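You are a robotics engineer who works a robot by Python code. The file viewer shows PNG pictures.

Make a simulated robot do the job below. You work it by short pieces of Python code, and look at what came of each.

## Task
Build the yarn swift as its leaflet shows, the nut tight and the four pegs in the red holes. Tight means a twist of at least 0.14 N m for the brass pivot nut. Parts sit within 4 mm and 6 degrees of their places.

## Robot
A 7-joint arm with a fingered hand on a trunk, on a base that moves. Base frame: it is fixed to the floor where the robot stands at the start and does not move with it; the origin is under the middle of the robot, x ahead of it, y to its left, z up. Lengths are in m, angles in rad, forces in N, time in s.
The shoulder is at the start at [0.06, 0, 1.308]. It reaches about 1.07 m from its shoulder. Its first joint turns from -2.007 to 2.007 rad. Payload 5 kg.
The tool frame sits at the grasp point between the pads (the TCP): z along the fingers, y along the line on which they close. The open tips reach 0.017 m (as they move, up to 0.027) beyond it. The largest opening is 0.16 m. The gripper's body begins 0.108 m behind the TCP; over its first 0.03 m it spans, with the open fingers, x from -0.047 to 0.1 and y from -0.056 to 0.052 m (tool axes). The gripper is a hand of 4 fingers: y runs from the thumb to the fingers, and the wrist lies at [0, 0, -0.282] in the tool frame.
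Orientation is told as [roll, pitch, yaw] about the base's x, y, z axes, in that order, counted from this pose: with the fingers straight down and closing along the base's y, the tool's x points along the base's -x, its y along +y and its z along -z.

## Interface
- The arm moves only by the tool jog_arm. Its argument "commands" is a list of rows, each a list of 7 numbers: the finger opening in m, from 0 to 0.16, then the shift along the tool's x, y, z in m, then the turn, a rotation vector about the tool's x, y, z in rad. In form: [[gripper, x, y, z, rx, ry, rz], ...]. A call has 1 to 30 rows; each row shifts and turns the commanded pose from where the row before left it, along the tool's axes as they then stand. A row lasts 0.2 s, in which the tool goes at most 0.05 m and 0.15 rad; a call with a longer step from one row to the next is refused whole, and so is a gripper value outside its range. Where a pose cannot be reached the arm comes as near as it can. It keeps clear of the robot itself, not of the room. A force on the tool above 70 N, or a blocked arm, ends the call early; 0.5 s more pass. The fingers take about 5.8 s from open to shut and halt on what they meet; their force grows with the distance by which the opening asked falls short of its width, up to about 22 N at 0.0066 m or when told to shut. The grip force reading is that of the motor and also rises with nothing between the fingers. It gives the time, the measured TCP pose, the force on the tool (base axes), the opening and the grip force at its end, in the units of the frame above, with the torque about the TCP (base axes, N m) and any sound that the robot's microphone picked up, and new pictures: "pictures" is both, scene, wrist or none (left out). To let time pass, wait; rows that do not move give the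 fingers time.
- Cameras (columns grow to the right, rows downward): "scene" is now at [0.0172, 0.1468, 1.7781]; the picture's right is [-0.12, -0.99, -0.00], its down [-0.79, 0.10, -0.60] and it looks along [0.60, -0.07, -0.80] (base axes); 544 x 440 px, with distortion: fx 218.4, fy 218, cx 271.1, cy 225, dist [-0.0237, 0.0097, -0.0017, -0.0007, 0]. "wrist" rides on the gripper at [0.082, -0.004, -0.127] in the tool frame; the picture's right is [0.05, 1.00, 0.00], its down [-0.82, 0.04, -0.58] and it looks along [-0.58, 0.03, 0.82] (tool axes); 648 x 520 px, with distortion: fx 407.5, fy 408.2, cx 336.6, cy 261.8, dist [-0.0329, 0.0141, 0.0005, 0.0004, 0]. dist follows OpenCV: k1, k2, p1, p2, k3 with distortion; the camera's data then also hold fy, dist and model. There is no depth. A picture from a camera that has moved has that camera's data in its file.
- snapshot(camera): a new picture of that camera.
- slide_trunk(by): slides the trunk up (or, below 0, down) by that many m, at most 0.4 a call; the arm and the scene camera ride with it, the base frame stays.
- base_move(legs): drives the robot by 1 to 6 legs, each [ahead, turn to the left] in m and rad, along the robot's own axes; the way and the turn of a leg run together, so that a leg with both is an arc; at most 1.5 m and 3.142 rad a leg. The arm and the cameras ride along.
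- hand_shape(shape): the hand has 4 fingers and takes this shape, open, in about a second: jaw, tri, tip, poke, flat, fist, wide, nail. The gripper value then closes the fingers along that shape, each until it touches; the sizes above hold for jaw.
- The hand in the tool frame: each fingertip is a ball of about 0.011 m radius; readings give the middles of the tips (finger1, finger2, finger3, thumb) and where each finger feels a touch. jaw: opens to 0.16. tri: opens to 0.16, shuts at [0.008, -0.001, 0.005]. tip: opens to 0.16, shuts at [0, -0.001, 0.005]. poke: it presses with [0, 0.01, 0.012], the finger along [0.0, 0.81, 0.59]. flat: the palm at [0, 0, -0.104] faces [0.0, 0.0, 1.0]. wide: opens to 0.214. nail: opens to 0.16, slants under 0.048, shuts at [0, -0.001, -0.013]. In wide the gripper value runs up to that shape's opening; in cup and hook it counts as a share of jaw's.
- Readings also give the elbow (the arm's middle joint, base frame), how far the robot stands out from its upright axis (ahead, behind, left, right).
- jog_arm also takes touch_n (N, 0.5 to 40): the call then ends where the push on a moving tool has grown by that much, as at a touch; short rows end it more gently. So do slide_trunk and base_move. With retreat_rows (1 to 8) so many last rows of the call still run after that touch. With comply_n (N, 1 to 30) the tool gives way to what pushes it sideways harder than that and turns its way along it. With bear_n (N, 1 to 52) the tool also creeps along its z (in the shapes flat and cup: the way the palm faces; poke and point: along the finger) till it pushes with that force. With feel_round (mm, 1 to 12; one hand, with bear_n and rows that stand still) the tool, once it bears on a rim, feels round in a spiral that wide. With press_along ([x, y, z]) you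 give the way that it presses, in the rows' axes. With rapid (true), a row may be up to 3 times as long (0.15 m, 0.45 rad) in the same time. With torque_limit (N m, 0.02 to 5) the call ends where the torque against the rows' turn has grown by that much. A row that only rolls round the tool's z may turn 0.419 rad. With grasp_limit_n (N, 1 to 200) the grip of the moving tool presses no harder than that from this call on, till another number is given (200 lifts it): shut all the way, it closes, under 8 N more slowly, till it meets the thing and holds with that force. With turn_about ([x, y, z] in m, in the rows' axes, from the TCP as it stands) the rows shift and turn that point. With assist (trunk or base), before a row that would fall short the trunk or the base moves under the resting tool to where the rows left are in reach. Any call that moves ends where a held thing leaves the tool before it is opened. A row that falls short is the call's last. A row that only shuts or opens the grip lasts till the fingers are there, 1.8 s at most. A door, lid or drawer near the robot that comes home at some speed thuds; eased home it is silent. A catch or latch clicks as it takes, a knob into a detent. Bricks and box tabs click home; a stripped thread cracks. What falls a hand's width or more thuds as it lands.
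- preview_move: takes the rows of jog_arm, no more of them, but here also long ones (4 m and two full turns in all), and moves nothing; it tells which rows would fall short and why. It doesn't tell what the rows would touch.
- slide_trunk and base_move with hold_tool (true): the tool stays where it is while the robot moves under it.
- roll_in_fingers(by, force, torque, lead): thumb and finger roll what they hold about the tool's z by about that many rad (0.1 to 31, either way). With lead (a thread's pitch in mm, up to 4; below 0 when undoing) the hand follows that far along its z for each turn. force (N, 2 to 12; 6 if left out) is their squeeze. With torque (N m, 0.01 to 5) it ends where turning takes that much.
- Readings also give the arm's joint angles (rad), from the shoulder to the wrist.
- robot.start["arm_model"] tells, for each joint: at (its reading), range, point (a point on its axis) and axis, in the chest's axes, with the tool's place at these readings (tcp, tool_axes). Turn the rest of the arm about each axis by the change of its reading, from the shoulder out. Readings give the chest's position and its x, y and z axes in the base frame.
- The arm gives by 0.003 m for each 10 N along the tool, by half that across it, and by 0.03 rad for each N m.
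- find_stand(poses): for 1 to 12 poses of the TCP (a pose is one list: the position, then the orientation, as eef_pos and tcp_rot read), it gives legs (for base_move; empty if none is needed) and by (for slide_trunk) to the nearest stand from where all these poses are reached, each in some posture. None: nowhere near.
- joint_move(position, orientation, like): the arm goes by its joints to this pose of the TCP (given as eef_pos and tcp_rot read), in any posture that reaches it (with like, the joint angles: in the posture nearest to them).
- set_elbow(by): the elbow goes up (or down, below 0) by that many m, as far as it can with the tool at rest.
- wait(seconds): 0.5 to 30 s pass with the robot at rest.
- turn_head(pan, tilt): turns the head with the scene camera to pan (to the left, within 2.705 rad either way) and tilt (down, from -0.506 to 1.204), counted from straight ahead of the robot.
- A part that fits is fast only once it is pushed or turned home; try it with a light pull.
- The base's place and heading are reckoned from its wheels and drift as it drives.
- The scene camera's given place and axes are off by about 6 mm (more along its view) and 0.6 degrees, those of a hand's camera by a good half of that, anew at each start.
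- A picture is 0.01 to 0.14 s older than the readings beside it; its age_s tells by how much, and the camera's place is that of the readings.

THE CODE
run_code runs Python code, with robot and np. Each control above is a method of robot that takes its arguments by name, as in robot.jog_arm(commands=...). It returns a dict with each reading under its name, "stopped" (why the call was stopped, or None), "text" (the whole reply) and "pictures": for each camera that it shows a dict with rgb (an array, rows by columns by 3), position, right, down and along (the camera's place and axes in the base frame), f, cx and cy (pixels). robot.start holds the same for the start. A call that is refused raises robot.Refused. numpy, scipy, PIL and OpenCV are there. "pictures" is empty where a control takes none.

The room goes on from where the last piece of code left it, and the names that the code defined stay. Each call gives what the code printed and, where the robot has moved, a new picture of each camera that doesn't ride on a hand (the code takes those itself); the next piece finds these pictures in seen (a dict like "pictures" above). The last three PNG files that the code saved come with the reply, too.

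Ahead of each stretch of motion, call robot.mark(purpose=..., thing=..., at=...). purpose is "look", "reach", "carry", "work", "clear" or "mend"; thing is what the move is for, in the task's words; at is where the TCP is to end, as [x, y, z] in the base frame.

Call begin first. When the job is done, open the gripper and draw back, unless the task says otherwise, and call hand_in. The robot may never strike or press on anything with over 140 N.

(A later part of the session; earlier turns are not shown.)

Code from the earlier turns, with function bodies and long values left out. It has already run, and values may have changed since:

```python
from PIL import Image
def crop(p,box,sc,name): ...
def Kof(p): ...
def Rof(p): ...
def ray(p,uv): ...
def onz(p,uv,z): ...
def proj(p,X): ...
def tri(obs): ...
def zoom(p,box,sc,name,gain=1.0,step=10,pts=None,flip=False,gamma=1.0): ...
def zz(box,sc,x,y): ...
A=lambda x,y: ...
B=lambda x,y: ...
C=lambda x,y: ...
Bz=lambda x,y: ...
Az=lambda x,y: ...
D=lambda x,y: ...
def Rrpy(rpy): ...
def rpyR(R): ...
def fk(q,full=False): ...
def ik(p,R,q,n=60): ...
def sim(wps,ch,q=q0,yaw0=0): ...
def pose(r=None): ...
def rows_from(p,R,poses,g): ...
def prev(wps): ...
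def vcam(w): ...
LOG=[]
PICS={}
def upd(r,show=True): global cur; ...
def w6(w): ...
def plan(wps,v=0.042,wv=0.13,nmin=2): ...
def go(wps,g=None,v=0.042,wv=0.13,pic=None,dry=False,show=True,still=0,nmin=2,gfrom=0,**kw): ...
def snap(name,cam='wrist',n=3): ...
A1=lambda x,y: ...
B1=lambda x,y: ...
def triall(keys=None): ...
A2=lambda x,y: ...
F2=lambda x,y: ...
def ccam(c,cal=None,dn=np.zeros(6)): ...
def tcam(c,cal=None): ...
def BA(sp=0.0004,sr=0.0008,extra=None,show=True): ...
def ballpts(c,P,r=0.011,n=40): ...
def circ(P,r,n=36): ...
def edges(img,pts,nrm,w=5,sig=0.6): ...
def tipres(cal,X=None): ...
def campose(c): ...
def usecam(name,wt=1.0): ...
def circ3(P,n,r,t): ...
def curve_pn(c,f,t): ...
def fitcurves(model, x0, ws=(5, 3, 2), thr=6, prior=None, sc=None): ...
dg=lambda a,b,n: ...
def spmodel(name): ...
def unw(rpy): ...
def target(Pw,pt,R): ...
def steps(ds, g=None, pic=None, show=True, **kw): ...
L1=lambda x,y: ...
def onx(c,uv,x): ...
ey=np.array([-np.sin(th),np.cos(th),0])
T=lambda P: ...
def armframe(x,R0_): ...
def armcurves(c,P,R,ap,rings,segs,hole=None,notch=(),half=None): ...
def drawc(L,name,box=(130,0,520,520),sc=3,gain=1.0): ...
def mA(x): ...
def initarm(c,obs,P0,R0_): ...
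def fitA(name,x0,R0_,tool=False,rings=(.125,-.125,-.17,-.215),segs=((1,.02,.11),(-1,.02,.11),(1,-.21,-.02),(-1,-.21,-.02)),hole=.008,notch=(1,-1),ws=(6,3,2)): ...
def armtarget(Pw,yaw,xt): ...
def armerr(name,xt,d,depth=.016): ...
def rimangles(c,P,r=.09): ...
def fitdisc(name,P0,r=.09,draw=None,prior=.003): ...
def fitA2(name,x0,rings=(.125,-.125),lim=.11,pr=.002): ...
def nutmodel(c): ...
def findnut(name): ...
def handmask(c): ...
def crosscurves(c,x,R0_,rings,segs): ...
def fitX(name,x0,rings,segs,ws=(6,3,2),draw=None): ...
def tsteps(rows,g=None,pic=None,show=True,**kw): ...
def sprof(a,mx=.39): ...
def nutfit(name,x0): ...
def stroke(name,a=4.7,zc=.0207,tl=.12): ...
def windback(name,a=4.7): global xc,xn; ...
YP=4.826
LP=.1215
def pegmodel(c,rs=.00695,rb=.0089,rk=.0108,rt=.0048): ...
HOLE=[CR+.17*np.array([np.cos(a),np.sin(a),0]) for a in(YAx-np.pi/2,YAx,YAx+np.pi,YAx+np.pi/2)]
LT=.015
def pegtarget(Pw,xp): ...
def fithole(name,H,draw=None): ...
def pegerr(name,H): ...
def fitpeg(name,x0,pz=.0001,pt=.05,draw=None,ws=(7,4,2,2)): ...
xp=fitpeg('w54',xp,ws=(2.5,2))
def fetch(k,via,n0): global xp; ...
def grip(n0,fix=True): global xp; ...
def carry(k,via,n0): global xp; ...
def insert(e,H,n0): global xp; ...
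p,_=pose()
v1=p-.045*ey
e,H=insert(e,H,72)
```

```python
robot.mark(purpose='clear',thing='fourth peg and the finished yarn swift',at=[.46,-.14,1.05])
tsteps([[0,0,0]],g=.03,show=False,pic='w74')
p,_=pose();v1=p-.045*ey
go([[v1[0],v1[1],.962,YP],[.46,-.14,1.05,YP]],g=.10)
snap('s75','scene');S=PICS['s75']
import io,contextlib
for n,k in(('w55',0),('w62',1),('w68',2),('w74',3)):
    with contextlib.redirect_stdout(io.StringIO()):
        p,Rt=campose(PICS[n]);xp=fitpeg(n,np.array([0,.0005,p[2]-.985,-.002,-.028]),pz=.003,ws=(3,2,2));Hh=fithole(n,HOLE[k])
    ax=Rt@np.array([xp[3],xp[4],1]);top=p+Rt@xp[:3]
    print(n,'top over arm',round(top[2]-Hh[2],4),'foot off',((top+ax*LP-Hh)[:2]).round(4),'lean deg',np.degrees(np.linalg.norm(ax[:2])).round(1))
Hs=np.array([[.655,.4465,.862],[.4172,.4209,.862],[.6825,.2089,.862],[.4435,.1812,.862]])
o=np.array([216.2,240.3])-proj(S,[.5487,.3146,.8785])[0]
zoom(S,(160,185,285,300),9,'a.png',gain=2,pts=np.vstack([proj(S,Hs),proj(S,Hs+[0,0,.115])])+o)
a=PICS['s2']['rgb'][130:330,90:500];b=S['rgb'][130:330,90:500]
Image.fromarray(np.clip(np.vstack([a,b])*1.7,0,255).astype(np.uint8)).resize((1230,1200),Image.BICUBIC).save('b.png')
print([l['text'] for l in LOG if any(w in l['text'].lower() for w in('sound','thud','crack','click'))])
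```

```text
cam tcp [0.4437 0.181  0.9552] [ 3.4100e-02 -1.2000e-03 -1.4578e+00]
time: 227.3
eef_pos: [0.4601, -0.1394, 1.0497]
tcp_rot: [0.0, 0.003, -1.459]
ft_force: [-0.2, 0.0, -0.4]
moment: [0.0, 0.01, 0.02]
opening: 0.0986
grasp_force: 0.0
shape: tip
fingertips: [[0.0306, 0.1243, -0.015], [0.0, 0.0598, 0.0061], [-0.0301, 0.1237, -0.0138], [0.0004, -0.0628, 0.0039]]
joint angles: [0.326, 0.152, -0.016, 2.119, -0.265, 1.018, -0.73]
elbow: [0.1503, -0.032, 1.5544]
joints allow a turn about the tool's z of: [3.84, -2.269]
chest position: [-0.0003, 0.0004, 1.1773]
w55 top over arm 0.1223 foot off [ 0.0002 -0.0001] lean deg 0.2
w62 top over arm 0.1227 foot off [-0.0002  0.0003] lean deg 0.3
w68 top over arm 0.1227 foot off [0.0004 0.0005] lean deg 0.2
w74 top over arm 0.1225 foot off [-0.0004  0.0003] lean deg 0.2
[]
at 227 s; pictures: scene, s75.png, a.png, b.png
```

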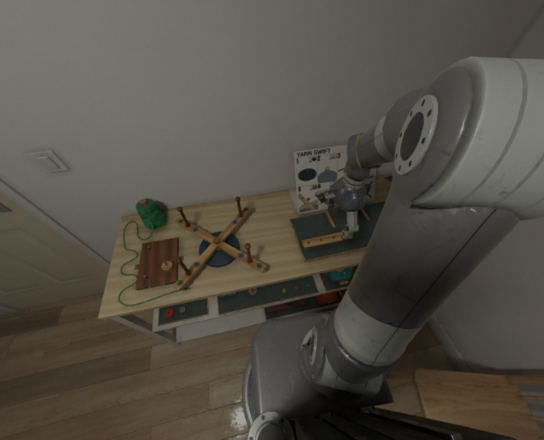

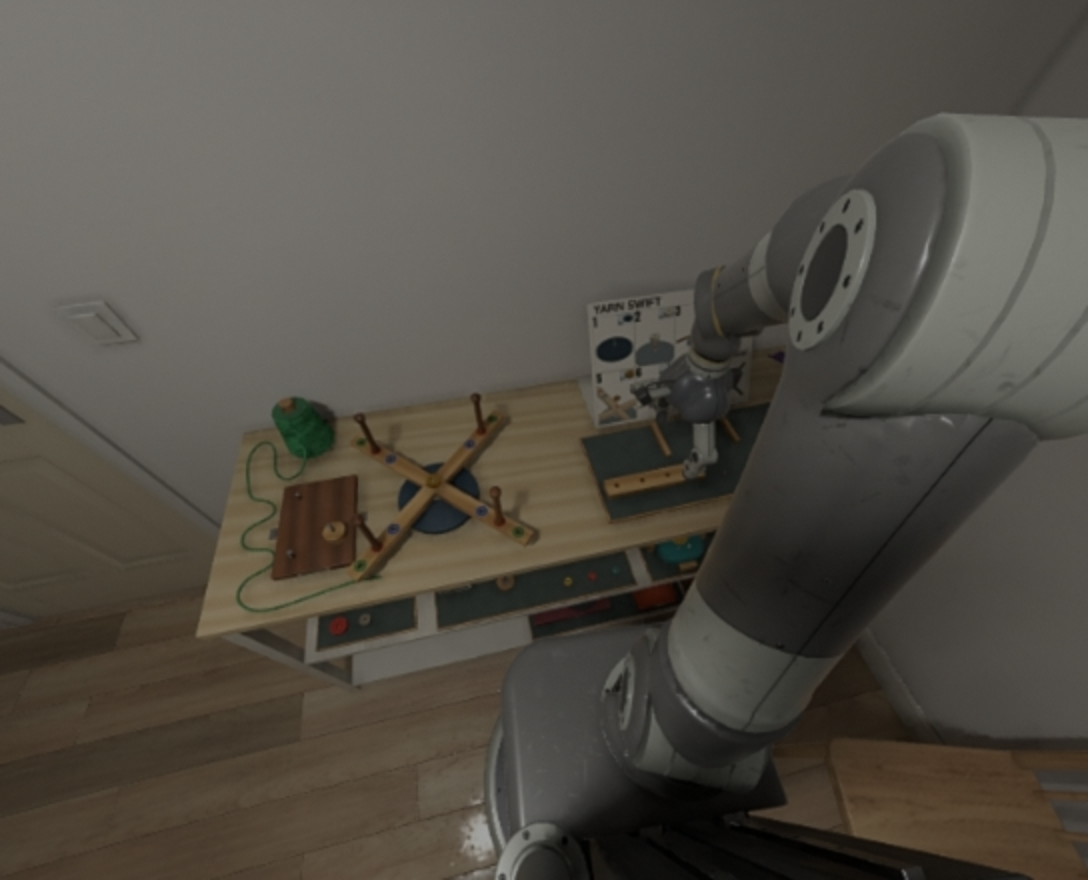

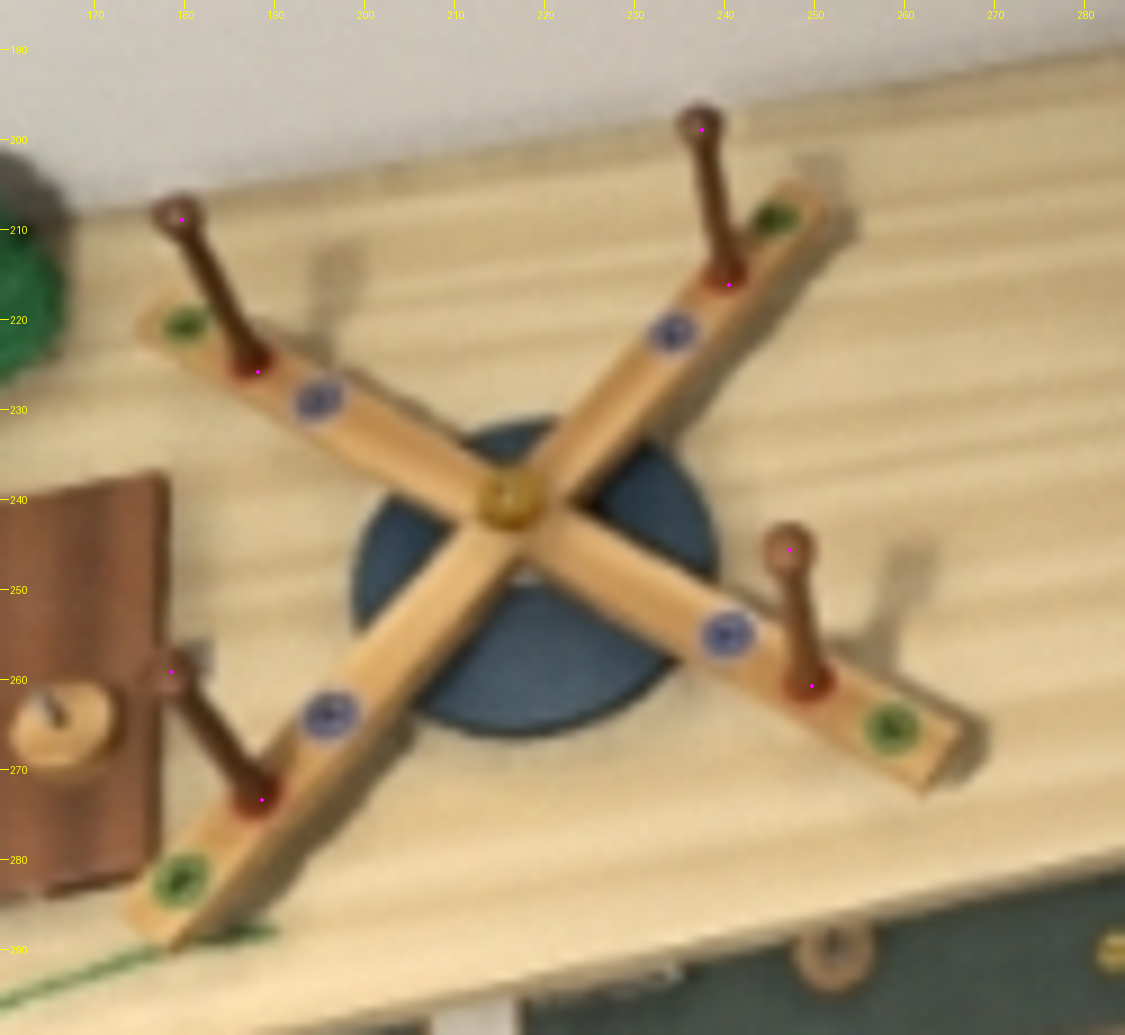

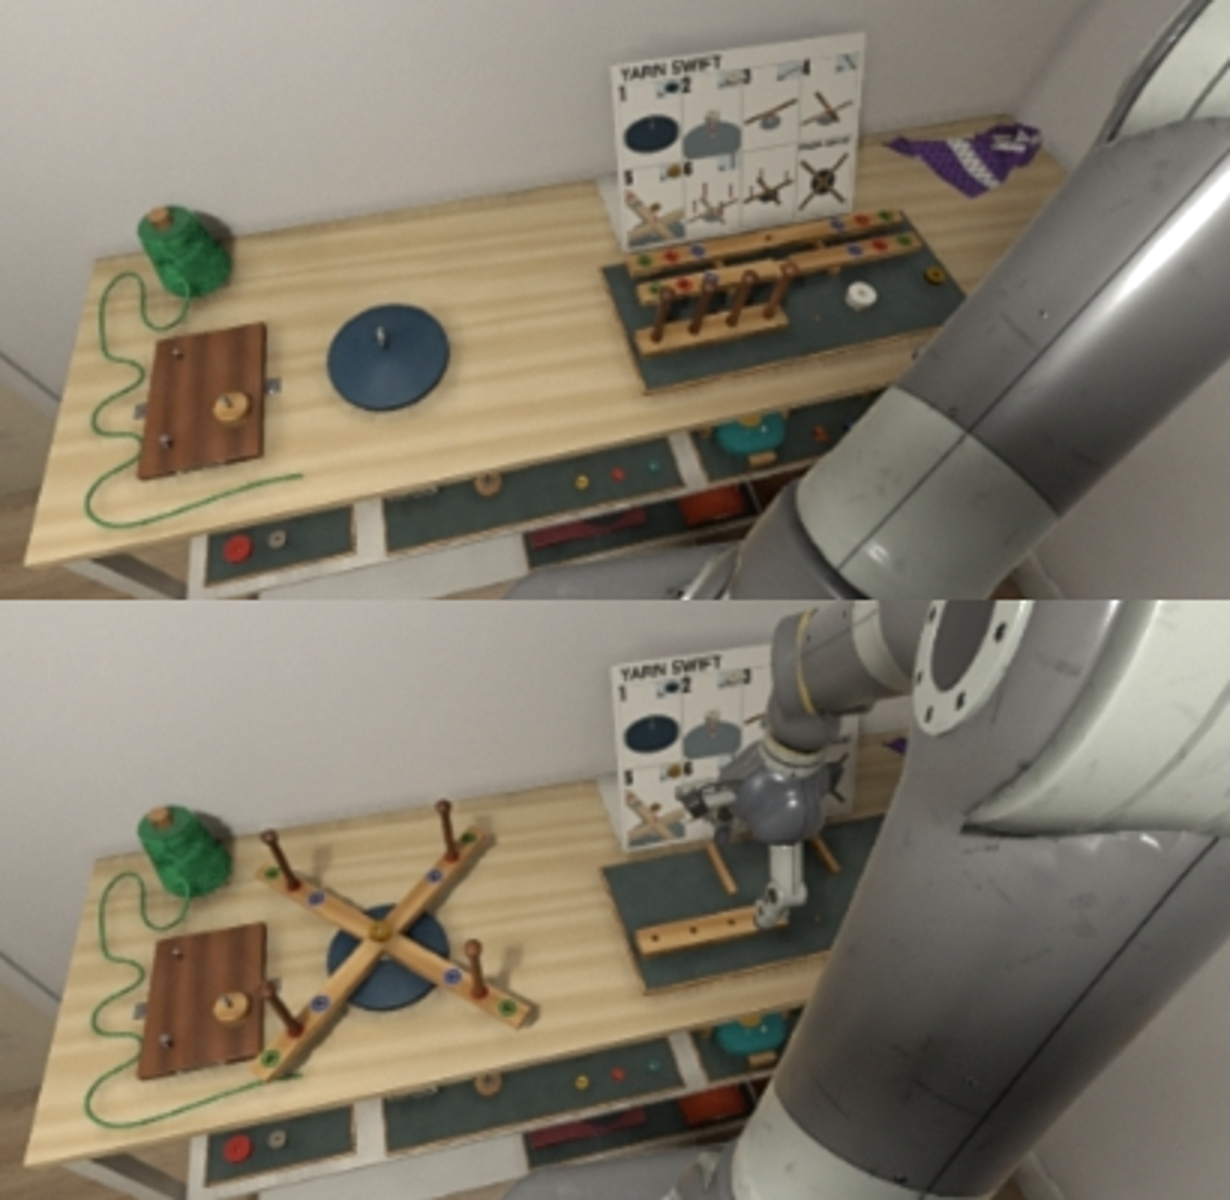

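Request:
hand_in()

```text
Handed in.
```

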